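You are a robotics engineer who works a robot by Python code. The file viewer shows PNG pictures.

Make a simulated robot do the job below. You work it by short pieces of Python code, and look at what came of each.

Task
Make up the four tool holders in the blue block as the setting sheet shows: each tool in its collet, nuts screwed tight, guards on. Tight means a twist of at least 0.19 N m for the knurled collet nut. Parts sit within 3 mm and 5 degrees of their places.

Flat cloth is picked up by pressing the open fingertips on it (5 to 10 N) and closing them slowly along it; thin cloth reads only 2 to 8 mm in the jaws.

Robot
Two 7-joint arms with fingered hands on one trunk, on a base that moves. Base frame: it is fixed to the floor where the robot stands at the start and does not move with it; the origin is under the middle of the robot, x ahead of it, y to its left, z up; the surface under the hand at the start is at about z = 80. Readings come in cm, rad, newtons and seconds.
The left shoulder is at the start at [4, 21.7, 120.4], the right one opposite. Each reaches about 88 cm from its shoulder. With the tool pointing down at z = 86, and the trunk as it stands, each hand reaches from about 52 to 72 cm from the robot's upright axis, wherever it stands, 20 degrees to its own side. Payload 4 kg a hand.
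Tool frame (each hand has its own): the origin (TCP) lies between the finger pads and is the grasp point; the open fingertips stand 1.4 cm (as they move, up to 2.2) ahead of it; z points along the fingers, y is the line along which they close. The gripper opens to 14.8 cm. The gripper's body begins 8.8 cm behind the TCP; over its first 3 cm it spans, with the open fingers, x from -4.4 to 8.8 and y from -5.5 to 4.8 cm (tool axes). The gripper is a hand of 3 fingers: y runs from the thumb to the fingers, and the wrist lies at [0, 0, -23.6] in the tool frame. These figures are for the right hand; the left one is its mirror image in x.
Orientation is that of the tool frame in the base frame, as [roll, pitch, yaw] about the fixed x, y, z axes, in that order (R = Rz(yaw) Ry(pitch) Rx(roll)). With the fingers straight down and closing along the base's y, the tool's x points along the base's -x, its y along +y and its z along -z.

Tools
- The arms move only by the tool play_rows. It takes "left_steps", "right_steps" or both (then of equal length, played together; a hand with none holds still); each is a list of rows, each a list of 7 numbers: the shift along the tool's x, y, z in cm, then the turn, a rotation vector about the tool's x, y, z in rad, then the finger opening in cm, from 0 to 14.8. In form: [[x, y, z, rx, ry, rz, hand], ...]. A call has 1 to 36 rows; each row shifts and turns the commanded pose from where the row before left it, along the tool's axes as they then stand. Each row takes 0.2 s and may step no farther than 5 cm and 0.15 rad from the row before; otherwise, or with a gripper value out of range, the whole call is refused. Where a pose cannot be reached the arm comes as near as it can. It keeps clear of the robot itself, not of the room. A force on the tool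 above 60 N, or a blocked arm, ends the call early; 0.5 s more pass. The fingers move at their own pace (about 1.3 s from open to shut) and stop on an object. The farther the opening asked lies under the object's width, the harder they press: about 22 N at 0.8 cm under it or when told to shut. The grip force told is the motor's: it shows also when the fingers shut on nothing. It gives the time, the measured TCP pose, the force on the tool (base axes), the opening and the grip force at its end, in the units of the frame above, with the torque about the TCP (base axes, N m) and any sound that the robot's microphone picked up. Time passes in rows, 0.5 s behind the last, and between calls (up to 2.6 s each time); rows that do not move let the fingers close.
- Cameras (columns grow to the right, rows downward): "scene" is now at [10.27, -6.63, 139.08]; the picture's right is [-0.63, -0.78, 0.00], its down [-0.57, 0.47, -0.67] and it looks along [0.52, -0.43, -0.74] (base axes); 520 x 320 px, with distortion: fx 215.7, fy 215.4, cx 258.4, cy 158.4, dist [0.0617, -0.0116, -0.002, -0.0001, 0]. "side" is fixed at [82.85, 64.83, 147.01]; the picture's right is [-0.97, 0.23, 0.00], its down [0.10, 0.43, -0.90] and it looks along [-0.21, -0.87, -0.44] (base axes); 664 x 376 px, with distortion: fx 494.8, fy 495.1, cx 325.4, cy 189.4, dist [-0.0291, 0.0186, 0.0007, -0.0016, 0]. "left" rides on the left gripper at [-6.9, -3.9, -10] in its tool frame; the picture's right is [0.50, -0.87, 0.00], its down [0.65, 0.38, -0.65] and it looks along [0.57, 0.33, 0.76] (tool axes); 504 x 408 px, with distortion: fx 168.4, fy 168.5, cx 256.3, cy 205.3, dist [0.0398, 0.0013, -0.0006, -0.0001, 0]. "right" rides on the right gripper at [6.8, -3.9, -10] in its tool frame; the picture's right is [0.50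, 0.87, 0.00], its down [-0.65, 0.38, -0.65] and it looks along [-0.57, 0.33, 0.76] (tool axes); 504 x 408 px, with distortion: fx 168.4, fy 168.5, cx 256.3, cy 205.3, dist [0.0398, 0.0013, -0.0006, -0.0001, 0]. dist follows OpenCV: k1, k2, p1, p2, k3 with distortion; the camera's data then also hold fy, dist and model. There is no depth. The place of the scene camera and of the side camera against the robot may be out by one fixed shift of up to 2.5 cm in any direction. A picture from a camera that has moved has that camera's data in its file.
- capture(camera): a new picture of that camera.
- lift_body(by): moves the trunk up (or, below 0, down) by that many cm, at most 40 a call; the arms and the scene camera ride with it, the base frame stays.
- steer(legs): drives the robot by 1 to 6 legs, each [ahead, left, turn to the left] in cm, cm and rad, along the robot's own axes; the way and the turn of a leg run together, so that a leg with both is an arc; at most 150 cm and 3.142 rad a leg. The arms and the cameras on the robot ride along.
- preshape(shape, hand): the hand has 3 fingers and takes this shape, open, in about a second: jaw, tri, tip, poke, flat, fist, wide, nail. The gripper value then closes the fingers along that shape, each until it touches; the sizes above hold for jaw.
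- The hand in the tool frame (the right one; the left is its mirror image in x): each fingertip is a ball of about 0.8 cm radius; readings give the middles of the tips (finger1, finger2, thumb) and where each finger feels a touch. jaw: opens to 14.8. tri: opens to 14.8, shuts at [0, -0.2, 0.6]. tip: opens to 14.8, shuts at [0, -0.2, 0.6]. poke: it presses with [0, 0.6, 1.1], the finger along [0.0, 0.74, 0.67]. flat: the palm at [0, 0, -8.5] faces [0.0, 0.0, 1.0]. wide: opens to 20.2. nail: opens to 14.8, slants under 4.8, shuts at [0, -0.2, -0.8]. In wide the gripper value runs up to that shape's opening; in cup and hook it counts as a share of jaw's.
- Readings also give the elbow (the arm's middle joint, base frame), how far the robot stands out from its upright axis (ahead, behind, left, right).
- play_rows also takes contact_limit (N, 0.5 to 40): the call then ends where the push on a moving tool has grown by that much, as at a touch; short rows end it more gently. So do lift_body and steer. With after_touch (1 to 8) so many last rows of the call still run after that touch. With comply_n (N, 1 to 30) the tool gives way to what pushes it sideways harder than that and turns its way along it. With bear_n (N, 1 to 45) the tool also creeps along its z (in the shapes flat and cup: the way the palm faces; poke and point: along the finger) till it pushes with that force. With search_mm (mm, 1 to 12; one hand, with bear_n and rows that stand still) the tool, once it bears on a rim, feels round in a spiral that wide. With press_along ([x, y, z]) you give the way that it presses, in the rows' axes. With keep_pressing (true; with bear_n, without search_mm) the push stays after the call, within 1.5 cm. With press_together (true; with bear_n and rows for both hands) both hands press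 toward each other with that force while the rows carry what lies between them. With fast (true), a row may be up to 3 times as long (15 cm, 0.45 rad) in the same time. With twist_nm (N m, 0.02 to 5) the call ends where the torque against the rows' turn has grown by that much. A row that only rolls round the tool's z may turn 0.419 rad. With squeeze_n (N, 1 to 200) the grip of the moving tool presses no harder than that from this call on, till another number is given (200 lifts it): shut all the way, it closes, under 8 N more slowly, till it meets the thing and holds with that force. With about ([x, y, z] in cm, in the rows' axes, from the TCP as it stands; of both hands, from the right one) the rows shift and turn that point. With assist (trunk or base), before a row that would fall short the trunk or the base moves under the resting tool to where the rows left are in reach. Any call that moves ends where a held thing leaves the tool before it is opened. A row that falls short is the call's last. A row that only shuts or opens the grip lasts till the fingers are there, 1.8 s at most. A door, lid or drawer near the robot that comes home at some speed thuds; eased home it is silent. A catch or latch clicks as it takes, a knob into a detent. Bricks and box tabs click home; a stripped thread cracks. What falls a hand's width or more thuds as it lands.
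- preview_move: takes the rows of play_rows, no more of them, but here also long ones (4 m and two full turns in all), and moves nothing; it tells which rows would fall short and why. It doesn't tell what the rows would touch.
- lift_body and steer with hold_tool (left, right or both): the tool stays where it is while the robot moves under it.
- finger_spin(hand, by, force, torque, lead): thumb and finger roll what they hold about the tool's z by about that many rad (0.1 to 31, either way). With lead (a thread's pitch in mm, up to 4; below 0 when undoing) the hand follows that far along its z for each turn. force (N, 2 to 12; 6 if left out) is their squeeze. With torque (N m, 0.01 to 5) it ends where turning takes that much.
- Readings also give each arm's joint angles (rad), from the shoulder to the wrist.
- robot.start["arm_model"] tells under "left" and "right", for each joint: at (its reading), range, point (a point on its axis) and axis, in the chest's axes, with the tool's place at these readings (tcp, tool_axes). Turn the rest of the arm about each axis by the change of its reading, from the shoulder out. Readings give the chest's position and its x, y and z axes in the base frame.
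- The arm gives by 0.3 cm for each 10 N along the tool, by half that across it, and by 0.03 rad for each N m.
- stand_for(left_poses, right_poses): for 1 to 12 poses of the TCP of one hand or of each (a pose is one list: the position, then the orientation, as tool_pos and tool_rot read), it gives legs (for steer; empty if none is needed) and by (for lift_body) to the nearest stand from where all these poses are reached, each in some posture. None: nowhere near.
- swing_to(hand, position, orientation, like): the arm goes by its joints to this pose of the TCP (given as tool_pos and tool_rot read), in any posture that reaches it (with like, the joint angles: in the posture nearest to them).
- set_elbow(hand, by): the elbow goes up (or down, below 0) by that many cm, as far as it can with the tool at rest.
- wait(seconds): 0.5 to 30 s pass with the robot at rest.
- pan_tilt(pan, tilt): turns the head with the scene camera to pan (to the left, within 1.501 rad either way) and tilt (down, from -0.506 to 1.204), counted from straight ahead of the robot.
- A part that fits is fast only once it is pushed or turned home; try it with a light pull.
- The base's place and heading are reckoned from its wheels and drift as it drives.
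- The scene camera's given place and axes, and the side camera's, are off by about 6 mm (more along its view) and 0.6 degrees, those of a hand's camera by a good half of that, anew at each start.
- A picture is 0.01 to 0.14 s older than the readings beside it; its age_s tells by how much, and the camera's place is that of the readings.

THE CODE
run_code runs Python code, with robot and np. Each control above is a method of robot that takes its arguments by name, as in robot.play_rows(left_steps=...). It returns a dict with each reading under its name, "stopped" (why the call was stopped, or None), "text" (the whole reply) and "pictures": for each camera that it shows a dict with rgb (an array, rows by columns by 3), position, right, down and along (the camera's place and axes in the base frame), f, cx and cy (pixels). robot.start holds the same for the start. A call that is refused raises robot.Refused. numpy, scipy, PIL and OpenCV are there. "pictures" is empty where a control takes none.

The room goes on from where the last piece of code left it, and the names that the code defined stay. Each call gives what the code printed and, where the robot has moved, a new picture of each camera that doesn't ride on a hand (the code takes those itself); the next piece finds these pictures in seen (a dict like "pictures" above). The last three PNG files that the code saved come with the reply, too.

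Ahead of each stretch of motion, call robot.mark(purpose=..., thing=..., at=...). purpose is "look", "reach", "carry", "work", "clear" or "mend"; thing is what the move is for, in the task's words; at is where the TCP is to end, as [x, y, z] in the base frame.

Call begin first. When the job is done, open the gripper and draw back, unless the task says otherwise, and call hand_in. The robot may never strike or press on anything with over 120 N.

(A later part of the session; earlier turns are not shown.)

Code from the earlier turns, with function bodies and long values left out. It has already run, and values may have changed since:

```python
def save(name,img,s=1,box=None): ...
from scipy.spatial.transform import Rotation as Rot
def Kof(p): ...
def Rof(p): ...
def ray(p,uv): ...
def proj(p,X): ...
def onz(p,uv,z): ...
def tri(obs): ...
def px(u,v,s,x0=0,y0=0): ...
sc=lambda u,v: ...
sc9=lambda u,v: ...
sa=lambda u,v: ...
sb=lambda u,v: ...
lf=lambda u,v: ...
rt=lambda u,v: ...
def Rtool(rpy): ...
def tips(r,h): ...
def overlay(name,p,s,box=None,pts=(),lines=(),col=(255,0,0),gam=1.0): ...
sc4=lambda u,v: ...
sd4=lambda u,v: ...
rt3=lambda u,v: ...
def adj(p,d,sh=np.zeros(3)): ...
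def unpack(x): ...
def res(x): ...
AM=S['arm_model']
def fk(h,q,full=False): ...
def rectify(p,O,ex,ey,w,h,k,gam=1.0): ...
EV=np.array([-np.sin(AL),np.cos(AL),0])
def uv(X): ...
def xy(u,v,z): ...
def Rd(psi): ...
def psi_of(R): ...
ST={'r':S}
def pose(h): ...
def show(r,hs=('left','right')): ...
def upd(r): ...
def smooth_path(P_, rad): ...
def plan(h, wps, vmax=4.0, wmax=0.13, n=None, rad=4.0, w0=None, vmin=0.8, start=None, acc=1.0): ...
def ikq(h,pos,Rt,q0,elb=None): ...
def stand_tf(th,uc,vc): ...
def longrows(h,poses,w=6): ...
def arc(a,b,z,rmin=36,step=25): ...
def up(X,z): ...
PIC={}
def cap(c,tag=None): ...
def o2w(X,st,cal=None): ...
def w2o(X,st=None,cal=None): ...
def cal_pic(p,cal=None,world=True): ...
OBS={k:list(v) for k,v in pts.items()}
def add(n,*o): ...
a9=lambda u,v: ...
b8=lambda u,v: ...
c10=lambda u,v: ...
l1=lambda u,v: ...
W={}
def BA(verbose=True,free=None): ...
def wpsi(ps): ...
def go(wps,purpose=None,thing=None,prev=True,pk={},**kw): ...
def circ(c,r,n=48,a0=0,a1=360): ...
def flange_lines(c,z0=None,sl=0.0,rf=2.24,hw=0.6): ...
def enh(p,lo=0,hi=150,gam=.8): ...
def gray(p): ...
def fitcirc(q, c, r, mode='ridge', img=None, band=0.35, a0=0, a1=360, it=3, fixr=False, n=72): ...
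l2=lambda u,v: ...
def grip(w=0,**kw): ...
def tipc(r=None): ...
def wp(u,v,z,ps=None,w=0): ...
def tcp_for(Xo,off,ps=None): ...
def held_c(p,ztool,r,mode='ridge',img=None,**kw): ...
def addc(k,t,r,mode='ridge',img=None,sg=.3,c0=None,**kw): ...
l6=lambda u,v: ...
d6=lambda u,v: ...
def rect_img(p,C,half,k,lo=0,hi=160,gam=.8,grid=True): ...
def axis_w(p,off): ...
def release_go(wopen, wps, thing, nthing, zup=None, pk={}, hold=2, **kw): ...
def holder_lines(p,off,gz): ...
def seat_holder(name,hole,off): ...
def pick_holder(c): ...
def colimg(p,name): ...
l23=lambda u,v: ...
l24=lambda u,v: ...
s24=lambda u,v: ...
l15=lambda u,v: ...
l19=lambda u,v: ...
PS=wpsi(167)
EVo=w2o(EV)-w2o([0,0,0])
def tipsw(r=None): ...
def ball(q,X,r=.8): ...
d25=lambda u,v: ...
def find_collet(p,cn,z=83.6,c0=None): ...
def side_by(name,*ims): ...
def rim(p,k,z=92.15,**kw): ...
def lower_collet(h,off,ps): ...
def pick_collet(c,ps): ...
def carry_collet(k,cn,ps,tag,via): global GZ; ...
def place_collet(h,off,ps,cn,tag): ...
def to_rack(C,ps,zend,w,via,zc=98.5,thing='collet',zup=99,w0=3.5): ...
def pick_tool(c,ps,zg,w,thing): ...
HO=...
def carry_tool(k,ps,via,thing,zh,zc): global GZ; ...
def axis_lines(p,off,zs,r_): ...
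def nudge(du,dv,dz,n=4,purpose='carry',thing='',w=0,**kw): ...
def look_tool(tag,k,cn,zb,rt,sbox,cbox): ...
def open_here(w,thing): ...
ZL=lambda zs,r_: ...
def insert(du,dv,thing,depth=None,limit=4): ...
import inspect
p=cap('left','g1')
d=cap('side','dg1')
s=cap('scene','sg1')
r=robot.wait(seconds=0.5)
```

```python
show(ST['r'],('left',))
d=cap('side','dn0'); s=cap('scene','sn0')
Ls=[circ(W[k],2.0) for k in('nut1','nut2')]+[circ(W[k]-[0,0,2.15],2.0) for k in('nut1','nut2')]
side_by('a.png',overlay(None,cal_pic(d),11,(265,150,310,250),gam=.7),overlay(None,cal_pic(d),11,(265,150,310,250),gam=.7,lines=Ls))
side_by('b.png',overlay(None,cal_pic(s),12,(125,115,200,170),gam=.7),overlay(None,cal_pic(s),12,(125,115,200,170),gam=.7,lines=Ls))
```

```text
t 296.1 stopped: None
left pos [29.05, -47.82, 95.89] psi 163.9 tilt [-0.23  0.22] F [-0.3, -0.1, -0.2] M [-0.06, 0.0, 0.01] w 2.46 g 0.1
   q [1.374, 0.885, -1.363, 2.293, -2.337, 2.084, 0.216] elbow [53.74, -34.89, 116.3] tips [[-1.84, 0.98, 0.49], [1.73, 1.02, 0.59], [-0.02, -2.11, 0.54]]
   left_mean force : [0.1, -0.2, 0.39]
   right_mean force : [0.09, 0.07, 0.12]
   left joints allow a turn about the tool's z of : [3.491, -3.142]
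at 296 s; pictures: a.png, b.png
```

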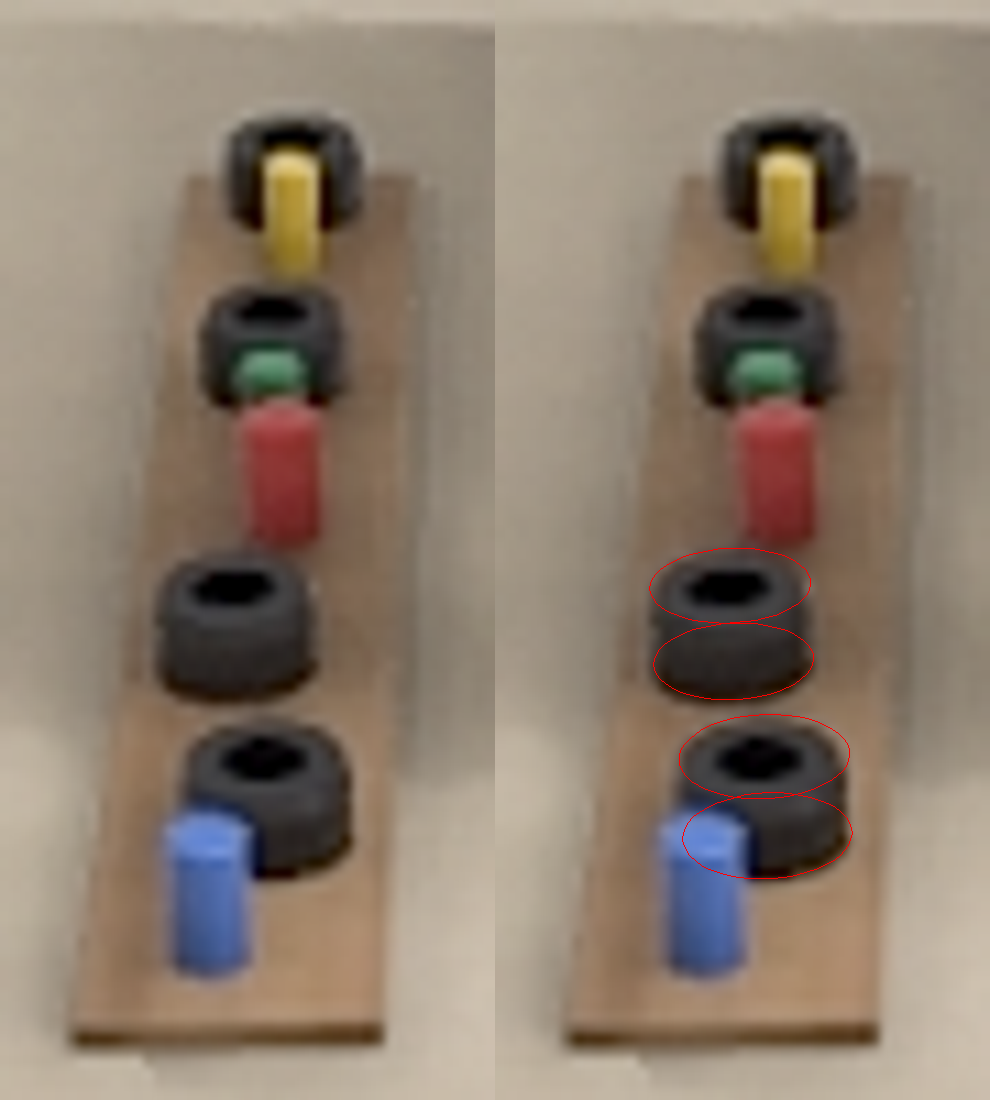

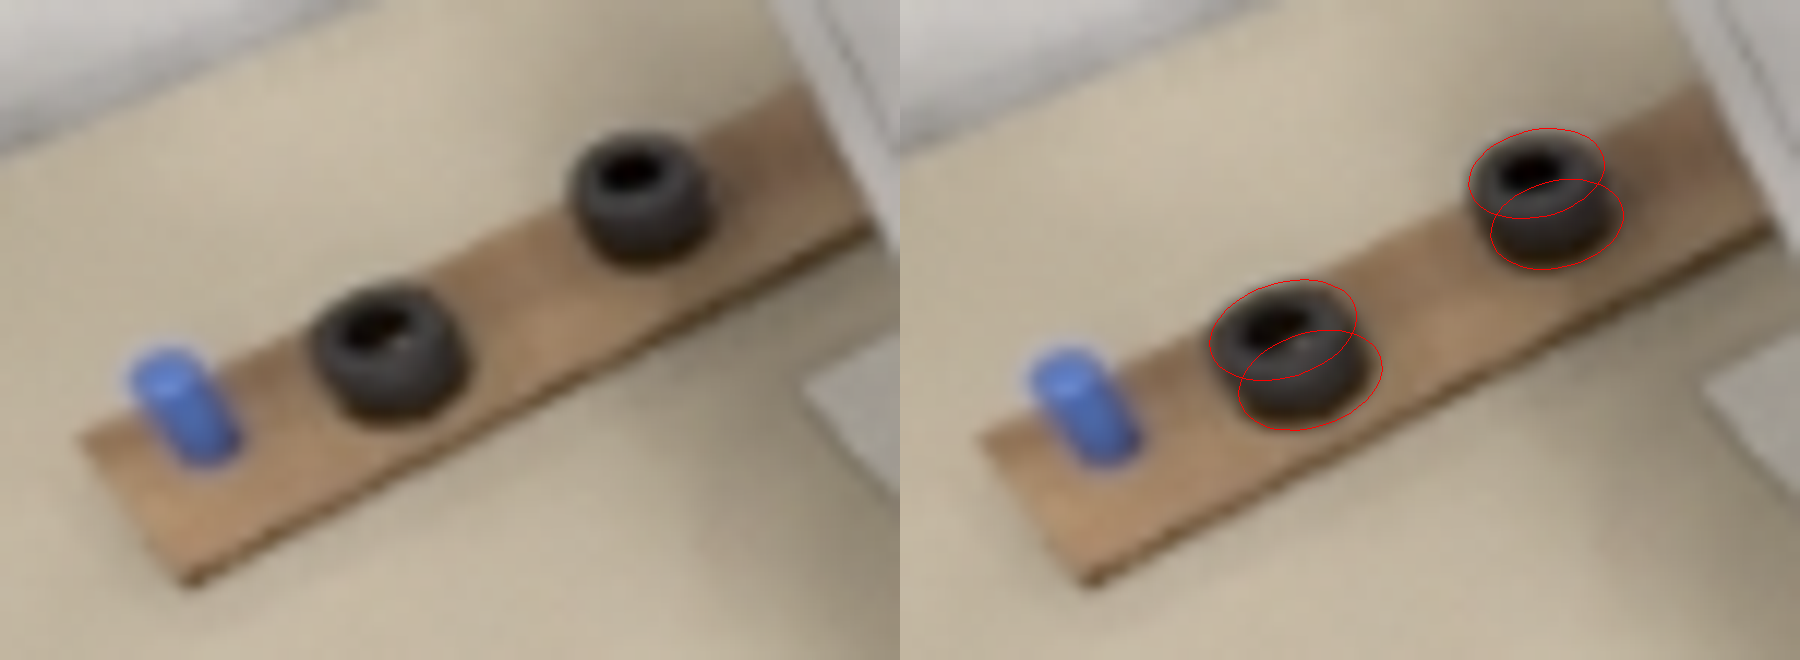

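```python
print(AM['left']['range'])
p0,_=pose('left'); n1=uv(W['nut1'])
PN=PS+120
wps=[(p0[0],p0[1],104.5,PS,2.8),wp(22,-30.5,104,PS+45,5),wp(37,-27.5,99,PS+95,6.5),wp(n1[0],n1[1],91,PN,6.5),wp(n1[0],n1[1],87.0,PN,6.5)]
r=go(wps,'reach','collet nut for T1',pk=dict(vmax=4,rad=3.0,w0=2.5))
if r:
    p=cap('left','n1a'); d=cap('side','dn1a')
    Ls=[circ(W['nut1'],.95),circ(W['nut1']-[0,0,2.2],2.0)]
    side_by('a.png',overlay(None,cal_pic(p),2,None,gam=.8),overlay(None,cal_pic(p),7,(200,120,320,240),gam=.6,lines=Ls))
    side_by('b.png',overlay(None,cal_pic(d),7,(240,120,350,255),gam=.8))
```

```text
[[-1.15192, 2.96706], [-0.40143, 2.56563], [-2.56563, 2.56563], [0.03491, 2.51327], [-2.86234, 2.86234], [-2.86234, 2.86234], [-3.00197, 3.00197]]
23 rows
t 301.8 stopped: None
left pos [65.62, -48.44, 87.3] psi -76.0 tilt [ 0.27 -0.23] F [-0.2, 1.0, 0.2] M [0.01, 0.01, 0.0] w 6.25 g 0.1
   q [1.065, 1.262, -1.187, 1.344, -2.224, 1.719, 1.161] elbow [58.73, -20.92, 115.07] tips [[-3.57, 2.02, 0.56], [3.39, 2.05, 0.69], [0.01, -4.0, 0.63]]
   left joints allow a turn about the tool's z of : [4.189, -1.92]
at 302 s; pictures: scene, side, a.png, b.png
```

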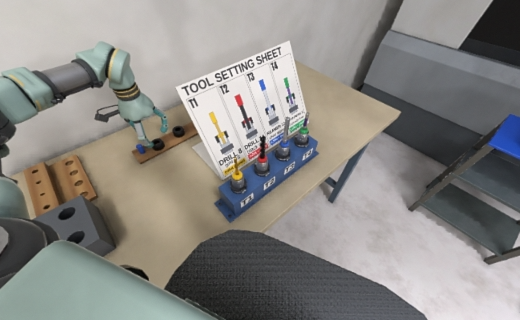

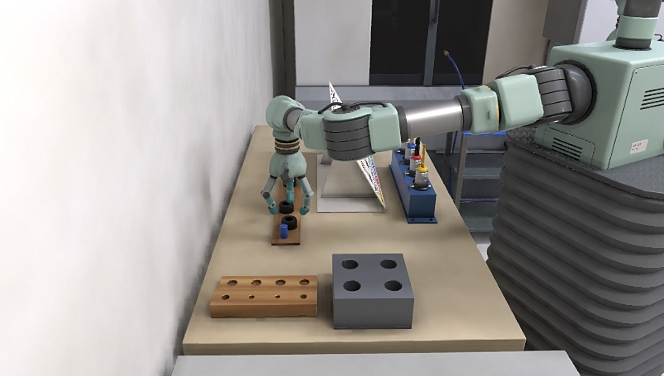

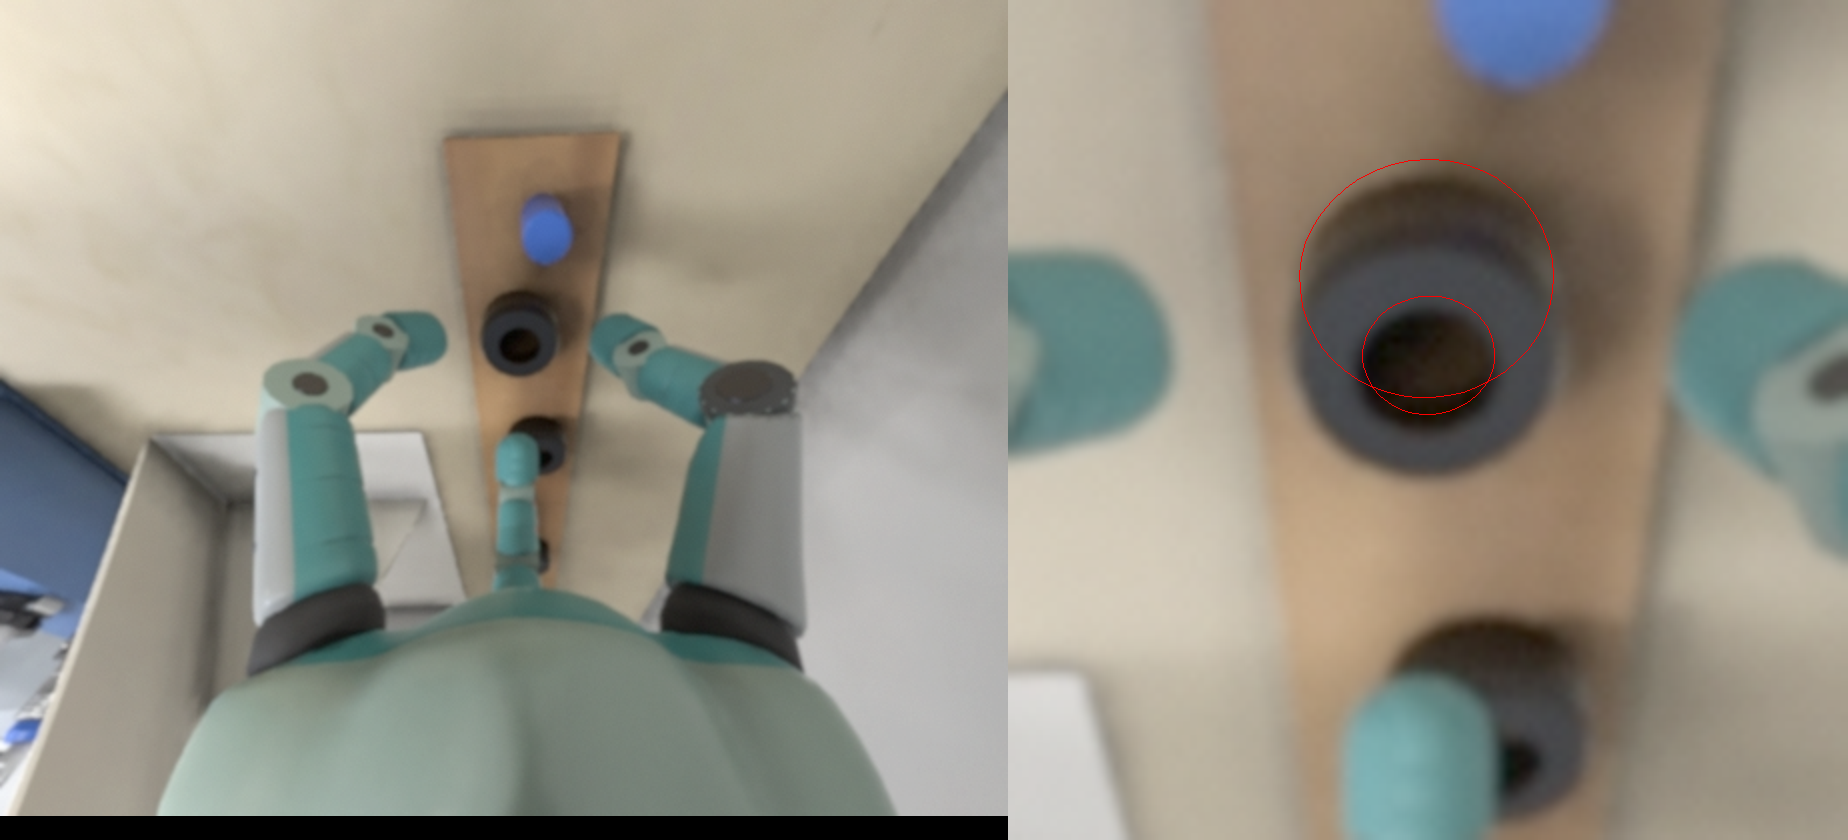

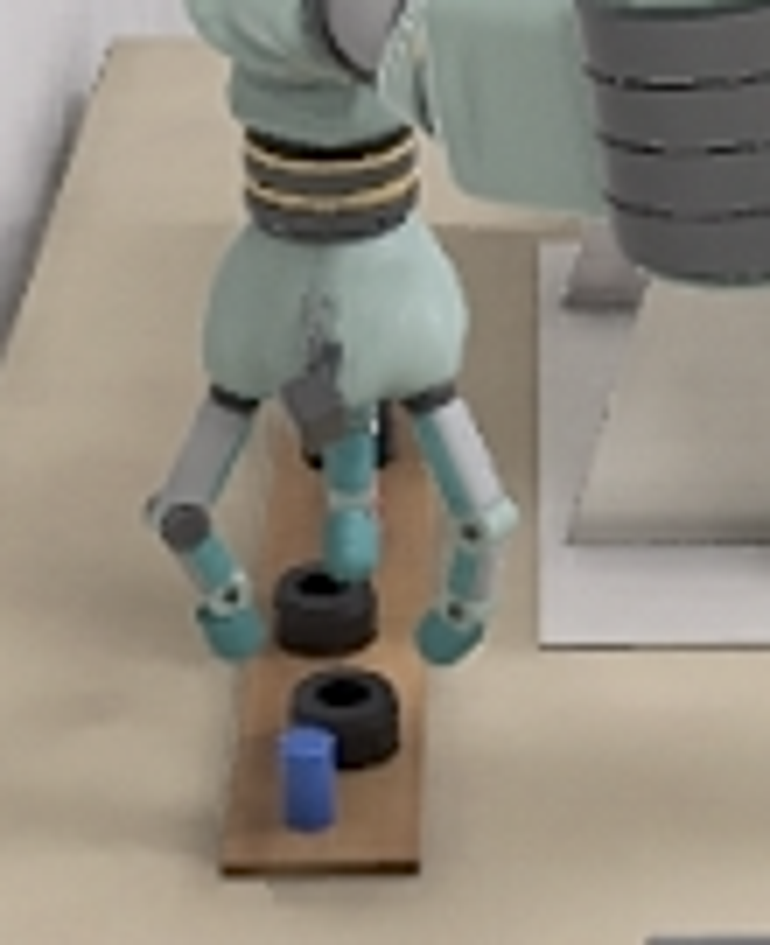

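```python
p=PIC['n1a']; q=cal_pic(p)
for z in (82.3,82.45,82.6,82.75):
    c0=W['nut1'].copy(); c0[2]=z
    c,r_,e,n=fitcirc(q,c0,.95,'out',band=.45); print(z,uv(c).round(2),round(r_,3),round(e,3),n)
    c,r_,e,n=fitcirc(q,c,1.85,'out',band=.4,a0=np.degrees(np.arctan2(-EV[1],-EV[0]))-80,a1=np.degrees(np.arctan2(-EV[1],-EV[0]))+80); print('   outer',uv(c).round(2),round(r_,3),round(e,3),n)
print([(o[0]['cam'],np.round(o[1],1)) for o in OBS['nut1']])
addc('nut1','n1a',.95,'out',band=.45)
side_by('a.png',overlay(None,enh(q,0,140,.8),14,(230,135,290,200)),overlay(None,q,14,(245,85,300,145)))
BA(False); print(uv(W['nut1']).round(2),uv(W['gblue']).round(2), w2o(W['nut1']), pose('left')[0])
```

```text
82.3 [ 46.34 -29.94  82.3 ] 1.043 0.018 72
   outer [ 46.34 -29.96  82.3 ] 1.893 0.017 72
82.45 [ 46.33 -29.85  82.45] 1.033 0.019 72
   outer [ 46.33 -29.87  82.45] 1.877 0.016 72
82.6 [ 46.33 -29.77  82.6 ] 1.025 0.018 72
   outer [ 46.33 -29.78  82.6 ] 1.859 0.017 72
82.75 [ 46.33 -29.68  82.75] 1.014 0.017 72
   outer [ 46.33 -29.7   82.75] 1.838 0.017 72
[('scene', array([245. , 124.3])), ('side', array([288.9, 217.9])), ('right', array([195.3, 214.9])), ('scene', array([207.9, 123.6])), ('scene', array([156.3, 140.7]))]
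nut1 n1a [ 46.33 -29.75  82.64] 1.023 0.005 72
{'sh': array([ 0.99 ,  0.564, -0.749]), 'scene': array([ 0.507,  0.642, -0.289, -0.007, -0.   , -0.001]), 'side': array([ 0.9  ,  0.115,  0.255, -0.006, -0.003,  0.   ]), 'left': array([-0.236, -0.123, -0.553, -0.   , -0.004, -0.001]), 'right': array([ 0.088,  0.104, -0.438,  0.002, -0.   ,  0.004]), 'st': {0: array([0., 0., 0.]), 1: array([-0.989, -0.187,  0.042]), 2: array([-1.21 , -0.056,  0.055])}}
[ 46.37 -29.63  82.73] [ 47.4  -24.26  83.66] [ 65.525 -48.761  82.73 ] [ 65.62 -48.44  87.3 ]
at 302 s; pictures: a.png
```

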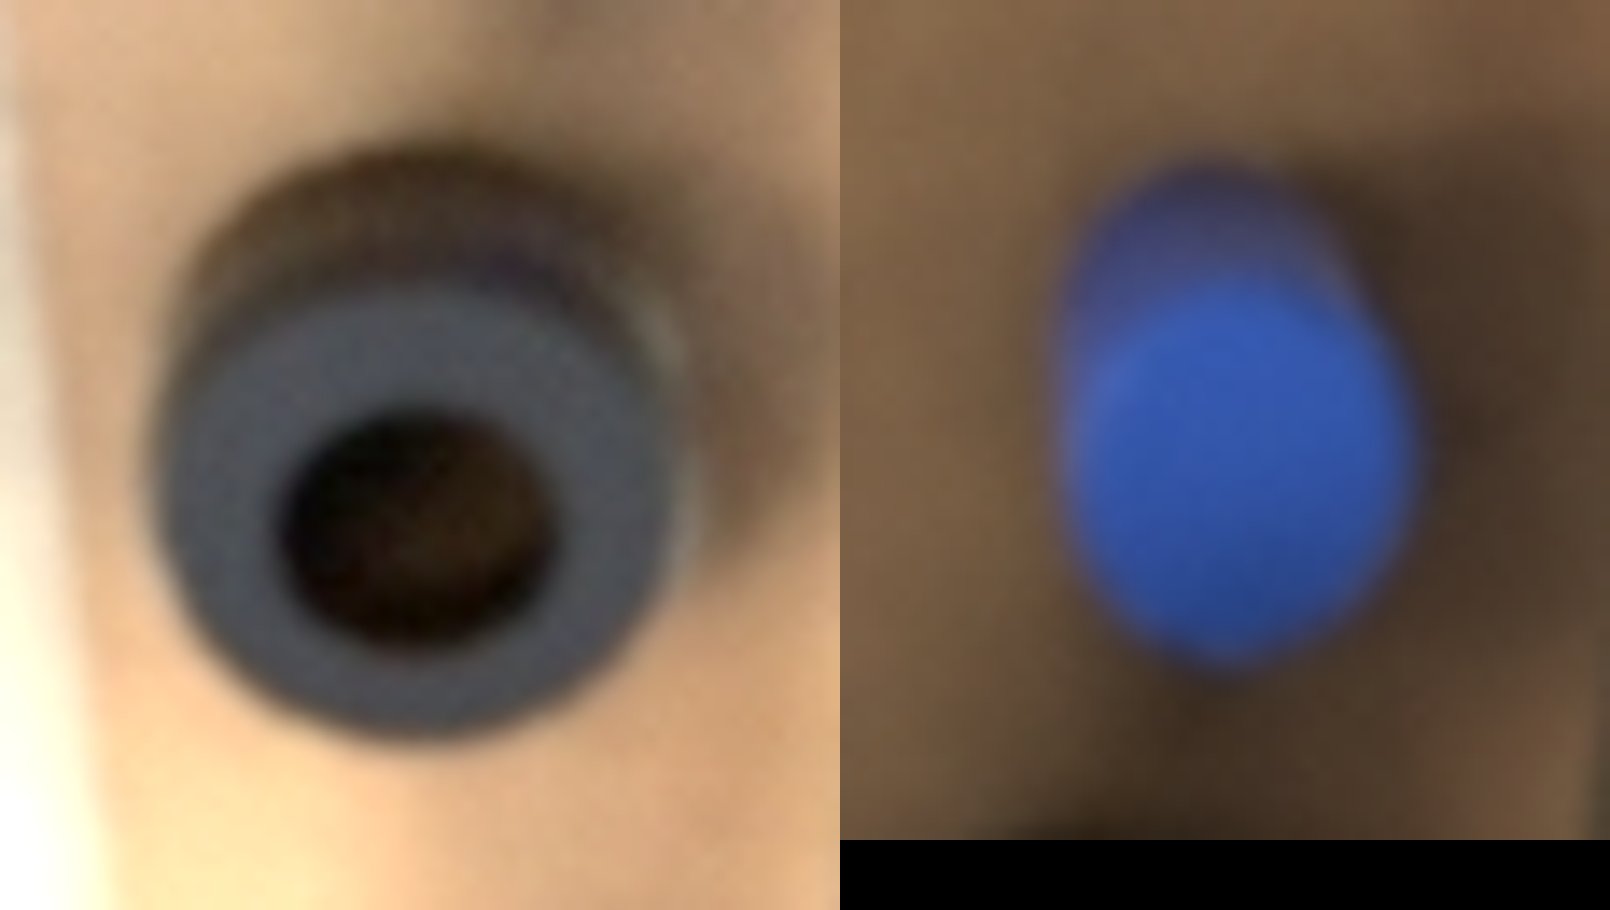

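```python
X=w2o(W['nut1'])-0.04*EVo
p0,_=pose('left')
r=go([(X[0],X[1],85,PN,5.8),(X[0],X[1],82.35,PN,5.2)],'reach','collet nut for T1',pk=dict(vmax=1.4,vmin=.5,acc=.5,rad=1,w0=6.3))
r=grip(0,squeeze_n=12)
print(tipc())
p=cap('left','n1b'); d=cap('side','dn1b')
print(held_c(p,pose('left')[0][2]-82.65,1.02,'out'))
side_by('a.png',overlay(None,cal_pic(p),7,(195,130,325,260),gam=.6),overlay(None,cal_pic(d),14,(260,185,320,250),gam=.7))
```

```text
6 rows
t 303.3 stopped: None
left pos [65.46, -48.96, 82.41] psi -76.1 tilt [ 0.19 -0.13] F [-0.5, 0.1, -0.1] M [0.02, 0.01, 0.03] w 5.09 g 0.0
   q [0.972, 1.197, -1.178, 1.255, -2.196, 1.599, 1.183] elbow [58.42, -22.57, 112.87] tips [[-2.94, 1.65, 0.62], [2.95, 1.66, 0.64], [0.04, -3.44, 0.69]]
   left joints allow a turn about the tool's z of : [4.189, -1.92]
t 304.8 stopped: None
left pos [65.45, -48.97, 82.38] psi -76.1 tilt [ 0.1  -0.03] F [-0.3, -0.3, 0.7] M [-0.01, -0.01, 0.0] w 3.74 g 8.3
   q [0.972, 1.197, -1.178, 1.257, -2.196, 1.599, 1.183] elbow [58.42, -22.57, 112.87] tips [[-2.28, 1.49, 0.6], [2.08, 1.19, 0.61], [0.02, -2.7, 0.59]]
   left_mean force : [-0.31, 0.25, 0.01]
   left_touch : [[-1.99, 1.12, 0.69], [1.76, 0.9, 0.56], [-0.05, -2.21, 0.58]]
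   right_mean force : [0.06, 0.09, -0.01]
   left joints allow a turn about the tool's z of : [4.189, -1.92]
(array([-0.199, -0.094]), np.float64(2.6153964812140598), np.float64(0.6))
(array([-0.29, -0.01, -0.27]), np.float64(1.005), 0.018, 72)
at 305 s; pictures: scene, side, a.png
```

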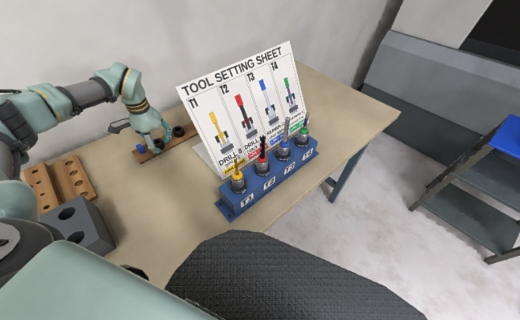

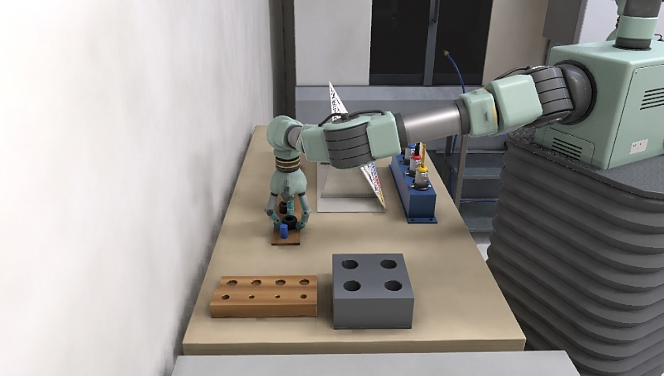

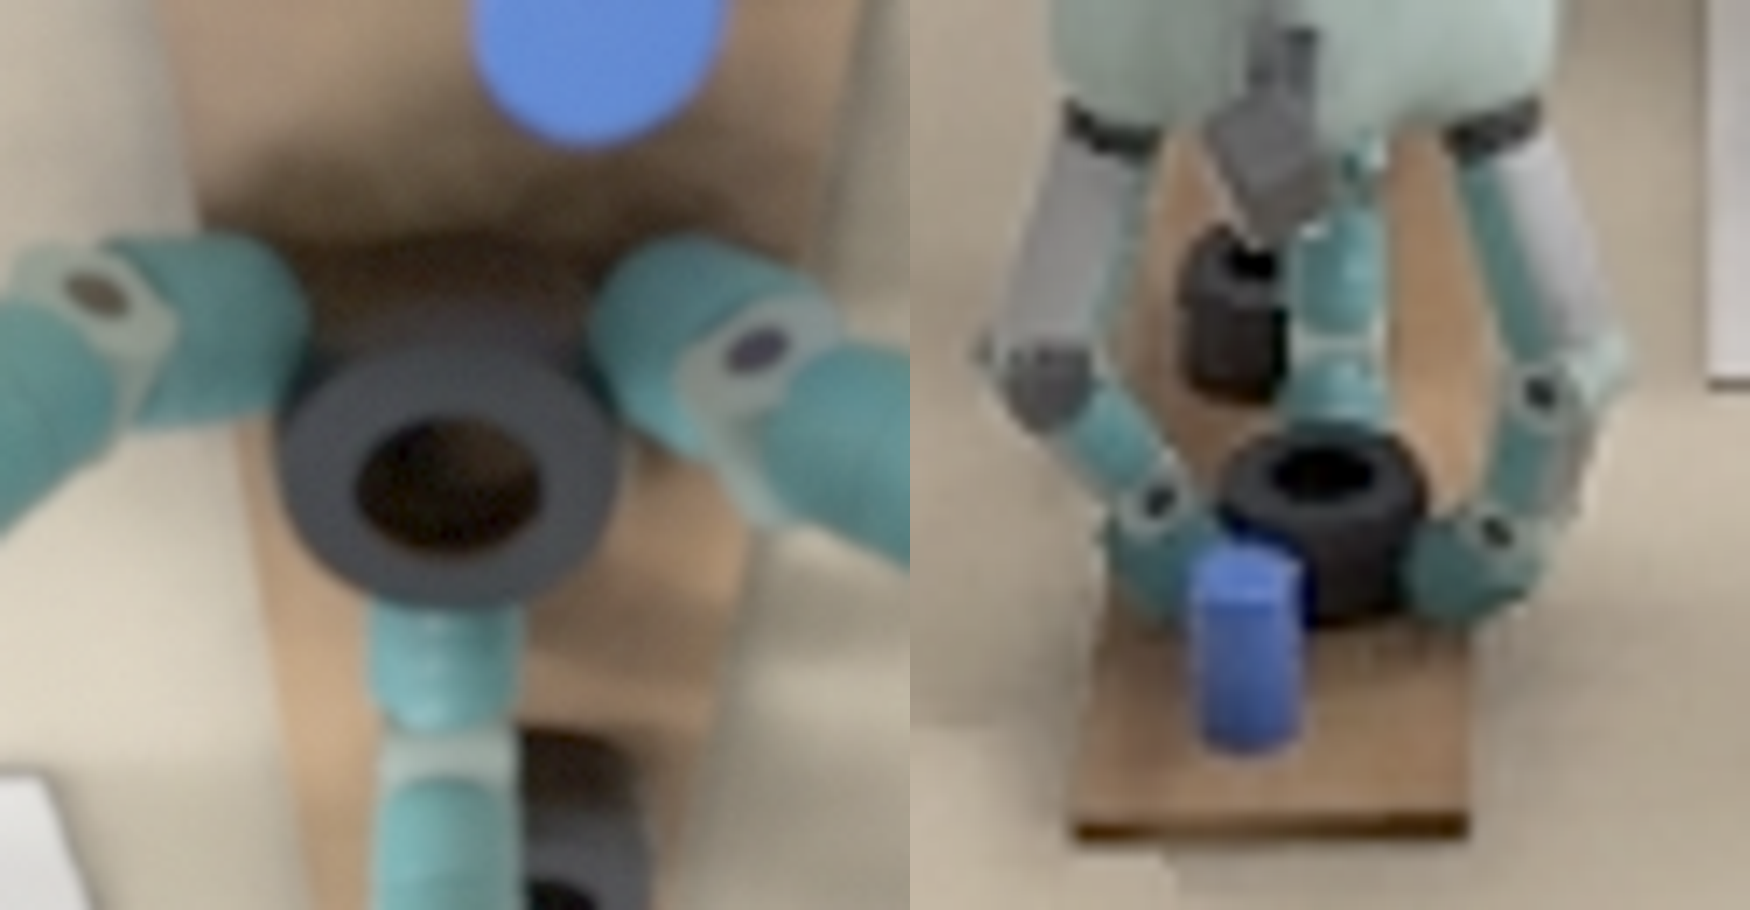

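```python
GN=82.38
p0,_=pose('left'); PW=PS+145
off=np.array([-.24,-.05]); T=tcp_for(HO['T1'],off,PW)
wps=[(p0[0],p0[1],90,PN,0),wp(37,-27.5,99.5,PN+5,0),wp(22,-30.5,105.5,PN+15,0),(T[0],T[1],106,PW,0),(T[0],T[1],103.3,PW,0)]
r=go(wps,'carry','collet nut for T1',pk=dict(vmax=3.6,rad=3.0,vmin=.5,acc=.8))
if r:
    p=cap('left','n1c'); d=cap('side','dn1c'); s=cap('scene','sn1c')
    print(tipc(), held_c(p,GN-82.65,1.02,'out'), T)
    rim(p,'T1'); print(HO['T1'])
    side_by('a.png',overlay(None,cal_pic(p),7,(195,110,325,260),gam=.6))
    side_by('b.png',overlay(None,cal_pic(d),12,(395,110,450,195),gam=.7),overlay(None,cal_pic(s),12,(210,110,280,200),gam=.7))
```

```text
19 rows
t 309.9 stopped: None
left pos [29.27, -48.25, 103.43] psi -51.6 tilt [-0.04 -0.1 ] F [-1.1, 0.7, -1.2] M [0.02, 0.0, 0.01] w 3.72 g 11.8
   q [1.391, 0.831, -1.084, 2.258, -2.405, 2.473, 2.512] elbow [52.77, -36.17, 117.47] tips [[-2.28, 1.49, 0.6], [2.08, 1.19, 0.51], [0.02, -2.7, 0.59]]
   left_touch : [[-1.89, 1.13, 0.61], [1.66, 0.89, 0.49], [-0.04, -2.22, 0.63]]
   left joints allow a turn about the tool's z of : [5.934, -0.698]
(array([-0.199, -0.094]), np.float64(2.6153964812140598), np.float64(0.5666666666666665)) (array([-0.16, -0.03, -0.27]), np.float64(0.849), 0.034, 69) [ 29.152 -48.148  93.15 ]
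rim T1 [ 29.021 -48.385  92.15 ] pred [ 29.25  -47.951  92.15 ] 1.087 0.04 69
[ 29.04 -47.93  93.15]
at 310 s; pictures: scene, side, a.png, b.png
```

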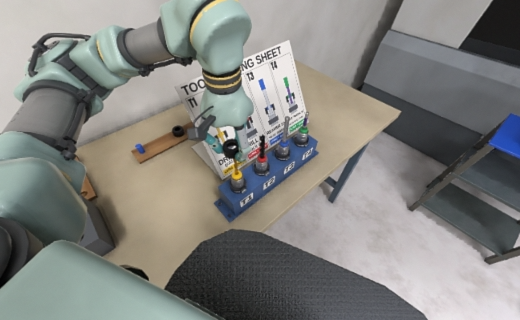

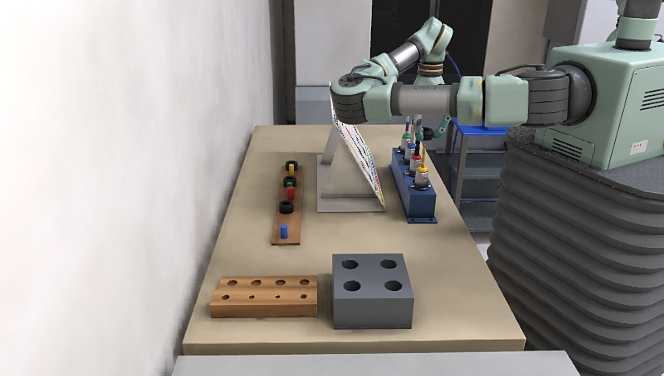

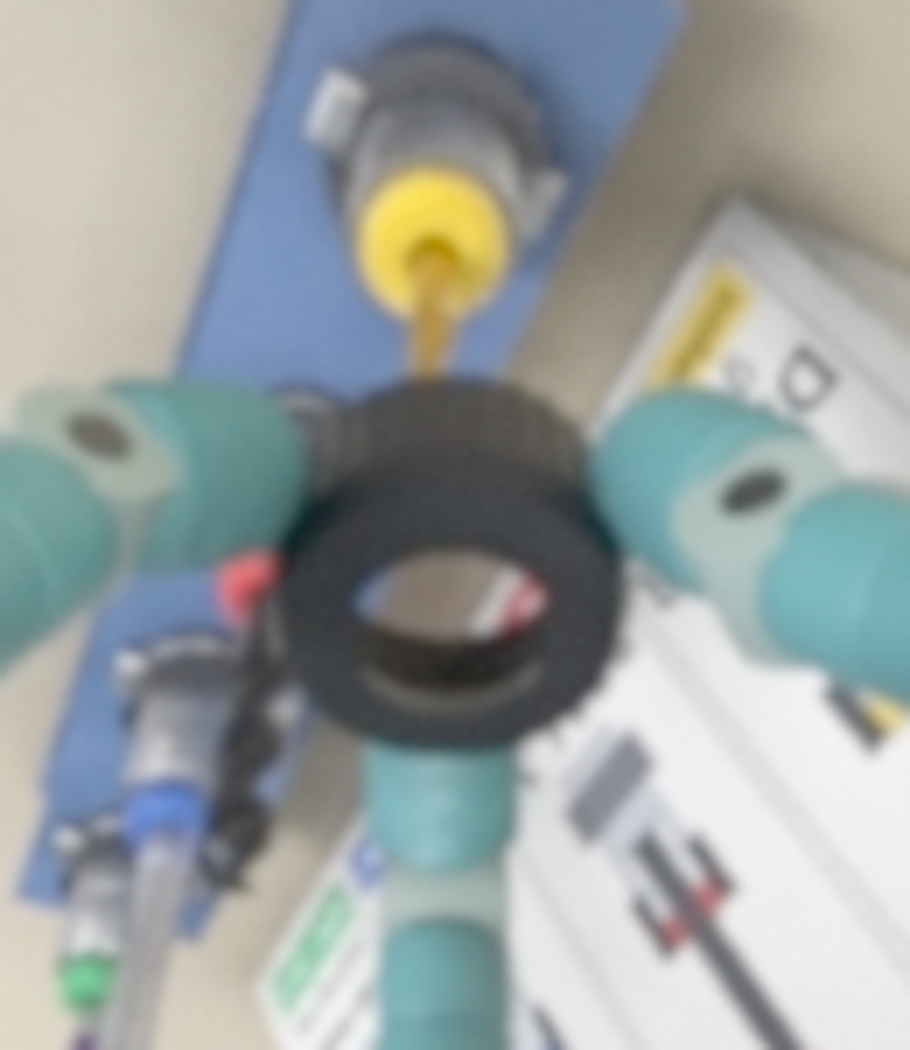

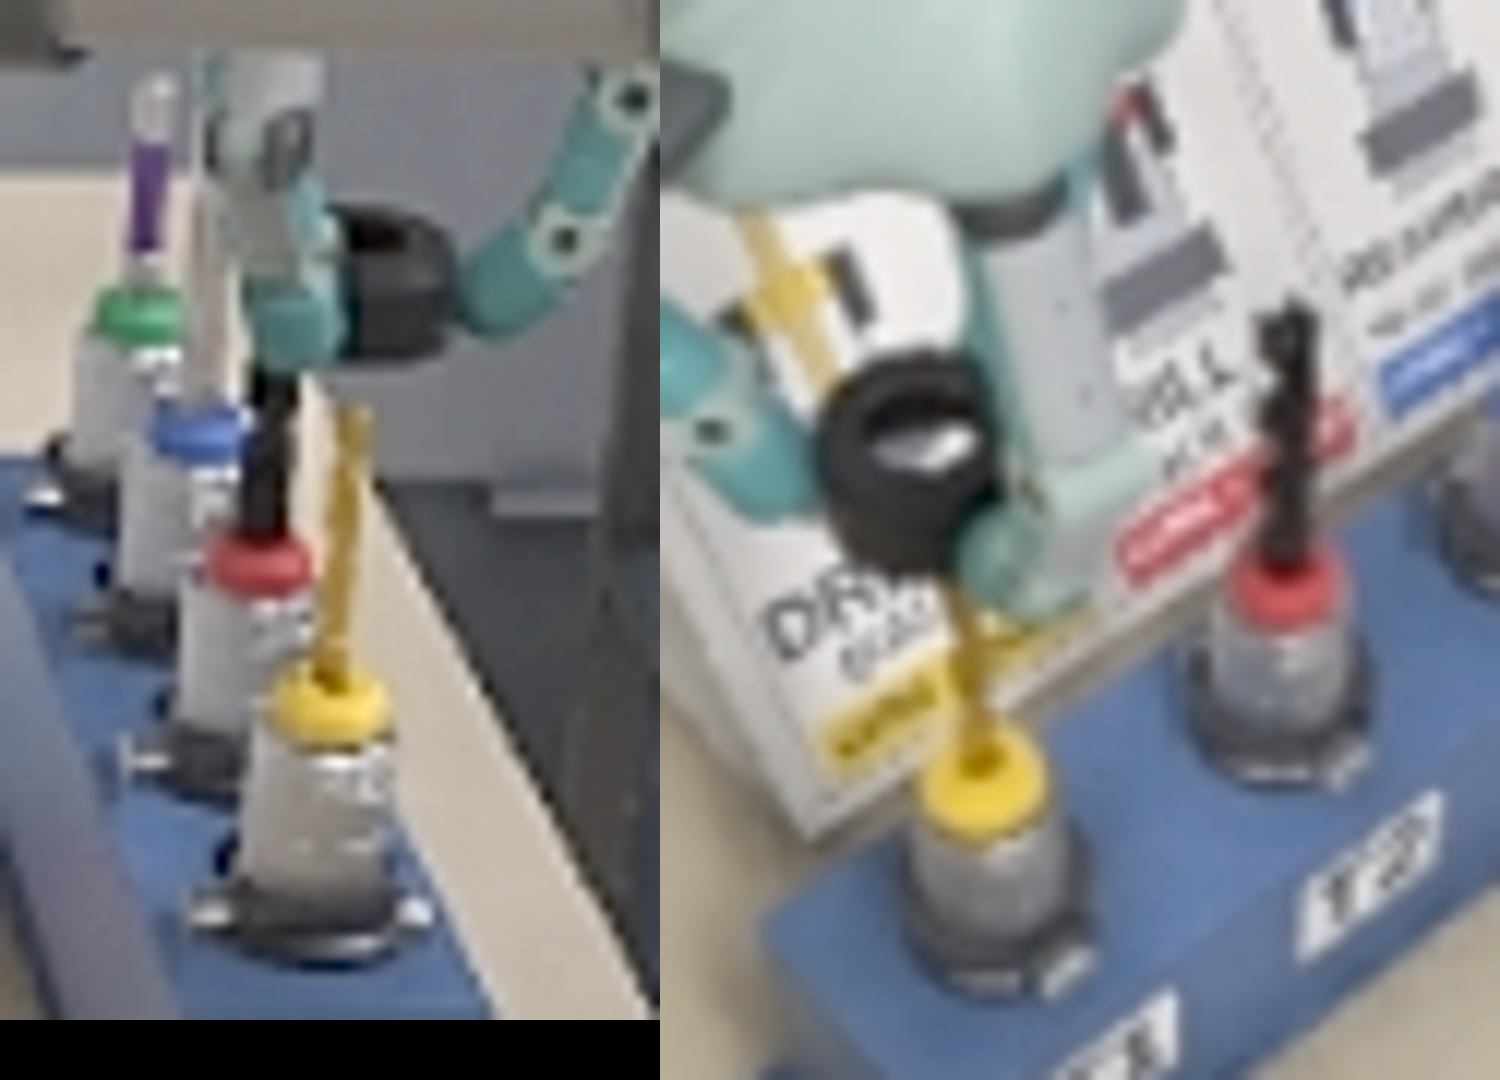

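```python
p=PIC['n1c']; q=cal_pic(p,world=False)
def collet_o(p,k,cn,z=93.15,r=1.25):
    q=cal_pic(p,world=False); c0=np.array(HO[k],float); c0[2]=z
    c,r_,e,n=fitcirc(q,c0,r,'in',img=colimg(p,cn),band=.4); print('collet',k,c.round(2),'HO',HO[k],round(r_,3),round(e,3),n); return c
def cam_az(p): d=cal_pic(p,world=False)['position']-p['tp']; return np.degrees(np.arctan2(d[1],d[0]))
for z in (93.15,92.9): c=collet_o(p,'T1','yellow',z)
az=cam_az(p)
print(held_c(p,GN-82.65,1.86,'out',a0=az+100,a1=az+260), held_c(PIC['n1b'],GN-82.65,1.86,'out',a0=cam_az(PIC['n1b'])+100,a1=cam_az(PIC['n1b'])+260))
print(held_c(p,GN-80.45,1.95,'out',a0=az-35,a1=az+35,fixr=True))
L=[circ(p['tp']+p['tR']@np.array([-.29,-.01,z]),r_) for z,r_ in((-.27,1.02),(-.27,1.86),(1.95,1.95))]+[circ(HO['T1'],1.25)]
side_by('a.png',overlay(None,q,9,(225,110,295,230),gam=.6,lines=L),overlay(None,cal_pic(PIC['n1b'],world=False),9,(225,110,295,230),gam=.6))
print(cal_pic(p,world=False)['position']-p['tp'])
```

```text
collet T1 [ 28.96 -47.95  93.15] HO [ 29.04 -47.93  93.15] 1.288 0.021 72
collet T1 [ 28.97 -48.05  92.9 ] HO [ 29.04 -47.93  93.15] 1.302 0.023 72
(array([-0.2 , -0.08, -0.27]), np.float64(1.893), 0.02, 72) (array([-0.23,  0.01, -0.27]), np.float64(1.853), 0.018, 72)
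(array([-0.24, -0.11,  1.93]), np.float64(1.95), 0.002, 72)
[-1.41   8.305 10.358]
at 310 s; pictures: a.png
```

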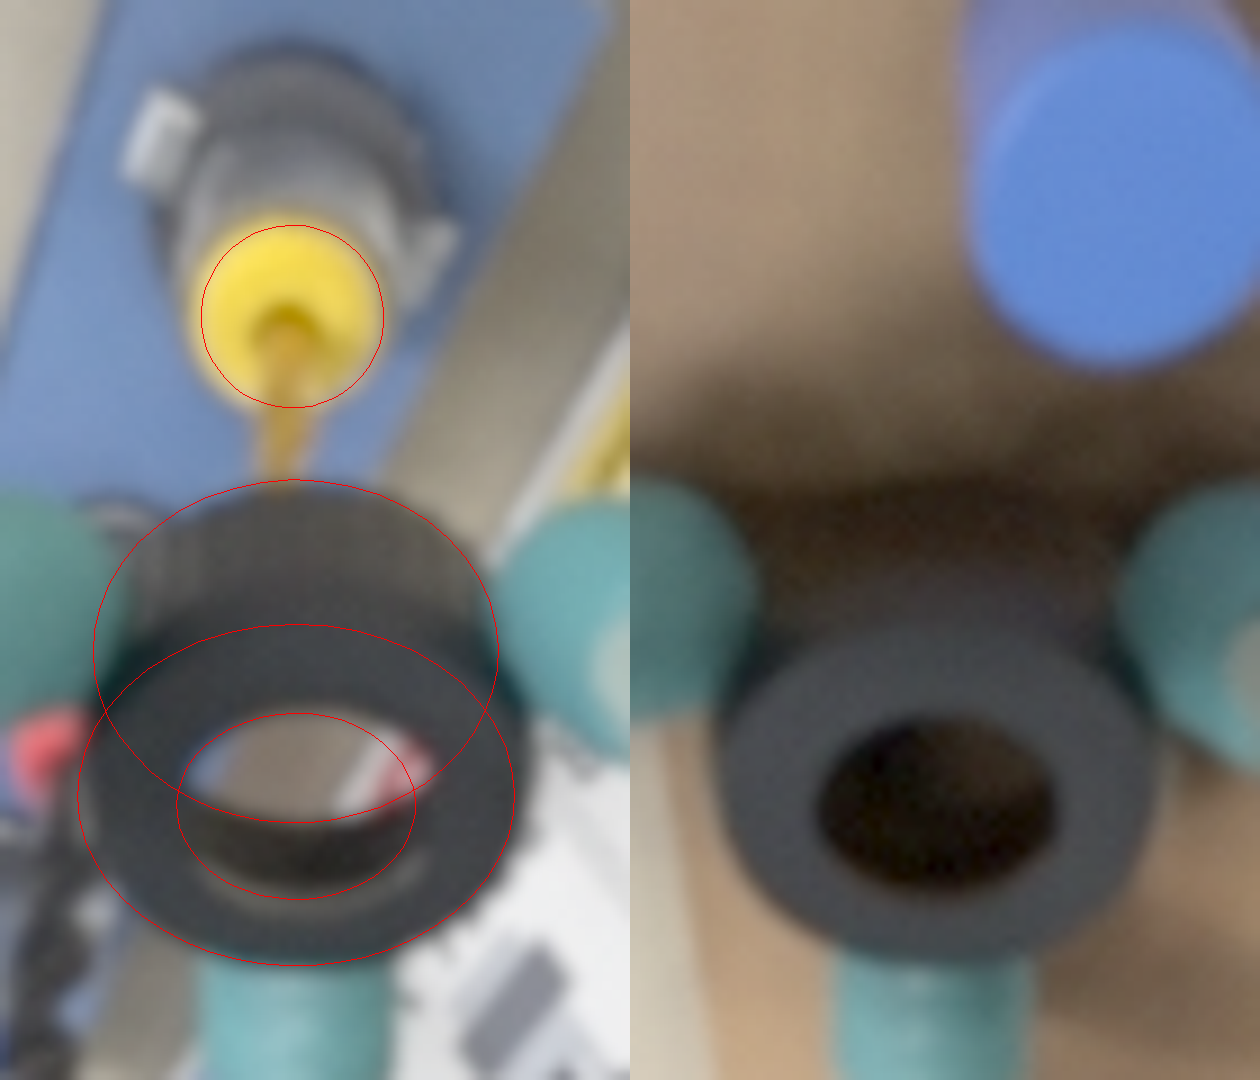

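```python
def lower(dx,dy,zend,thing,limit=3,purpose='carry',fastto=None,w=0,**kw):
    p0,R0=pose('left'); dz=p0[2]-zend; rows=[]
    tilt=Rot.from_matrix(R0.T@Rd(psi_of(R0))).as_rotvec()
    rows.append([*map(float,R0.T@np.array([dx*.6,dy*.6,-.2])),*map(float,tilt*.5),w]); rows.append([*map(float,R0.T@np.array([dx*.4,dy*.4,-.3])),*map(float,tilt*.5),w])
    slow=min(dz-.5,1.6 if fastto is None else fastto-zend); a=dz-.5-slow
    n=int(np.ceil(a/.5)); m=int(np.ceil(slow/.22))
    rows+=[[0,0,float(a/n),0,0,0,w]]*n if n else []
    rows+=[[0,0,float(slow/m),0,0,0,w]]*m
    robot.mark(purpose=purpose,thing=thing,at=[float(round(x,2)) for x in (p0[0]+dx,p0[1]+dy,zend+.5)])
    r=upd(robot.play_rows(left_steps=rows,contact_limit=limit,**kw)); print(len(rows),'rows'); show(r,('left',)); return r
r=lower(-.2,.08,93.0,'collet nut for T1')
print('nut bottom at',pose('left')[0][2]-(GN-80.43),tipc())
p=cap('left','n1d'); d=cap('side','dn1d'); s=cap('scene','sn1d')
side_by('a.png',overlay(None,cal_pic(p),7,(195,110,325,260),gam=.6))
side_by('b.png',overlay(None,cal_pic(d),16,(395,135,450,195),gam=.7),overlay(None,cal_pic(s),16,(210,140,270,200),gam=.7))
```

```text
27 rows
t 315.3 stopped: stopped in row 25 (left hand): the force on the tool changed by as much as was asked; the commanded pose now lies on the row's line, as far along as the tool got
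left pos [28.97, -48.16, 93.73] psi -51.6 tilt [-0.04 -0.1 ] F [-0.8, -1.0, -0.6] M [-0.01, 0.0, 0.01] w 3.73 g 12.3
   q [1.152, 0.845, -1.147, 2.283, -2.559, 2.297, 2.578] elbow [52.83, -34.38, 111.13] tips [[-2.25, 1.26, 0.58], [2.08, 1.19, 0.51], [0.02, -2.7, 0.59]]
   left_touch : [[-1.98, 1.05, 0.59], [1.65, 0.97, 0.59], [0.04, -2.09, 0.54]]
   left joints allow a turn about the tool's z of : [6.109, -0.698]
   stopped in row 25 (left hand) : the force on the tool changed by as much as was asked; the commanded pose now lies on the row's line, as far along as the tool got
nut bottom at 91.78000000000002 (array([-0.107, -0.142]), np.float64(2.5609151570997035), np.float64(0.5599999999999999))
at 315 s; pictures: scene, side, a.png, b.png
```

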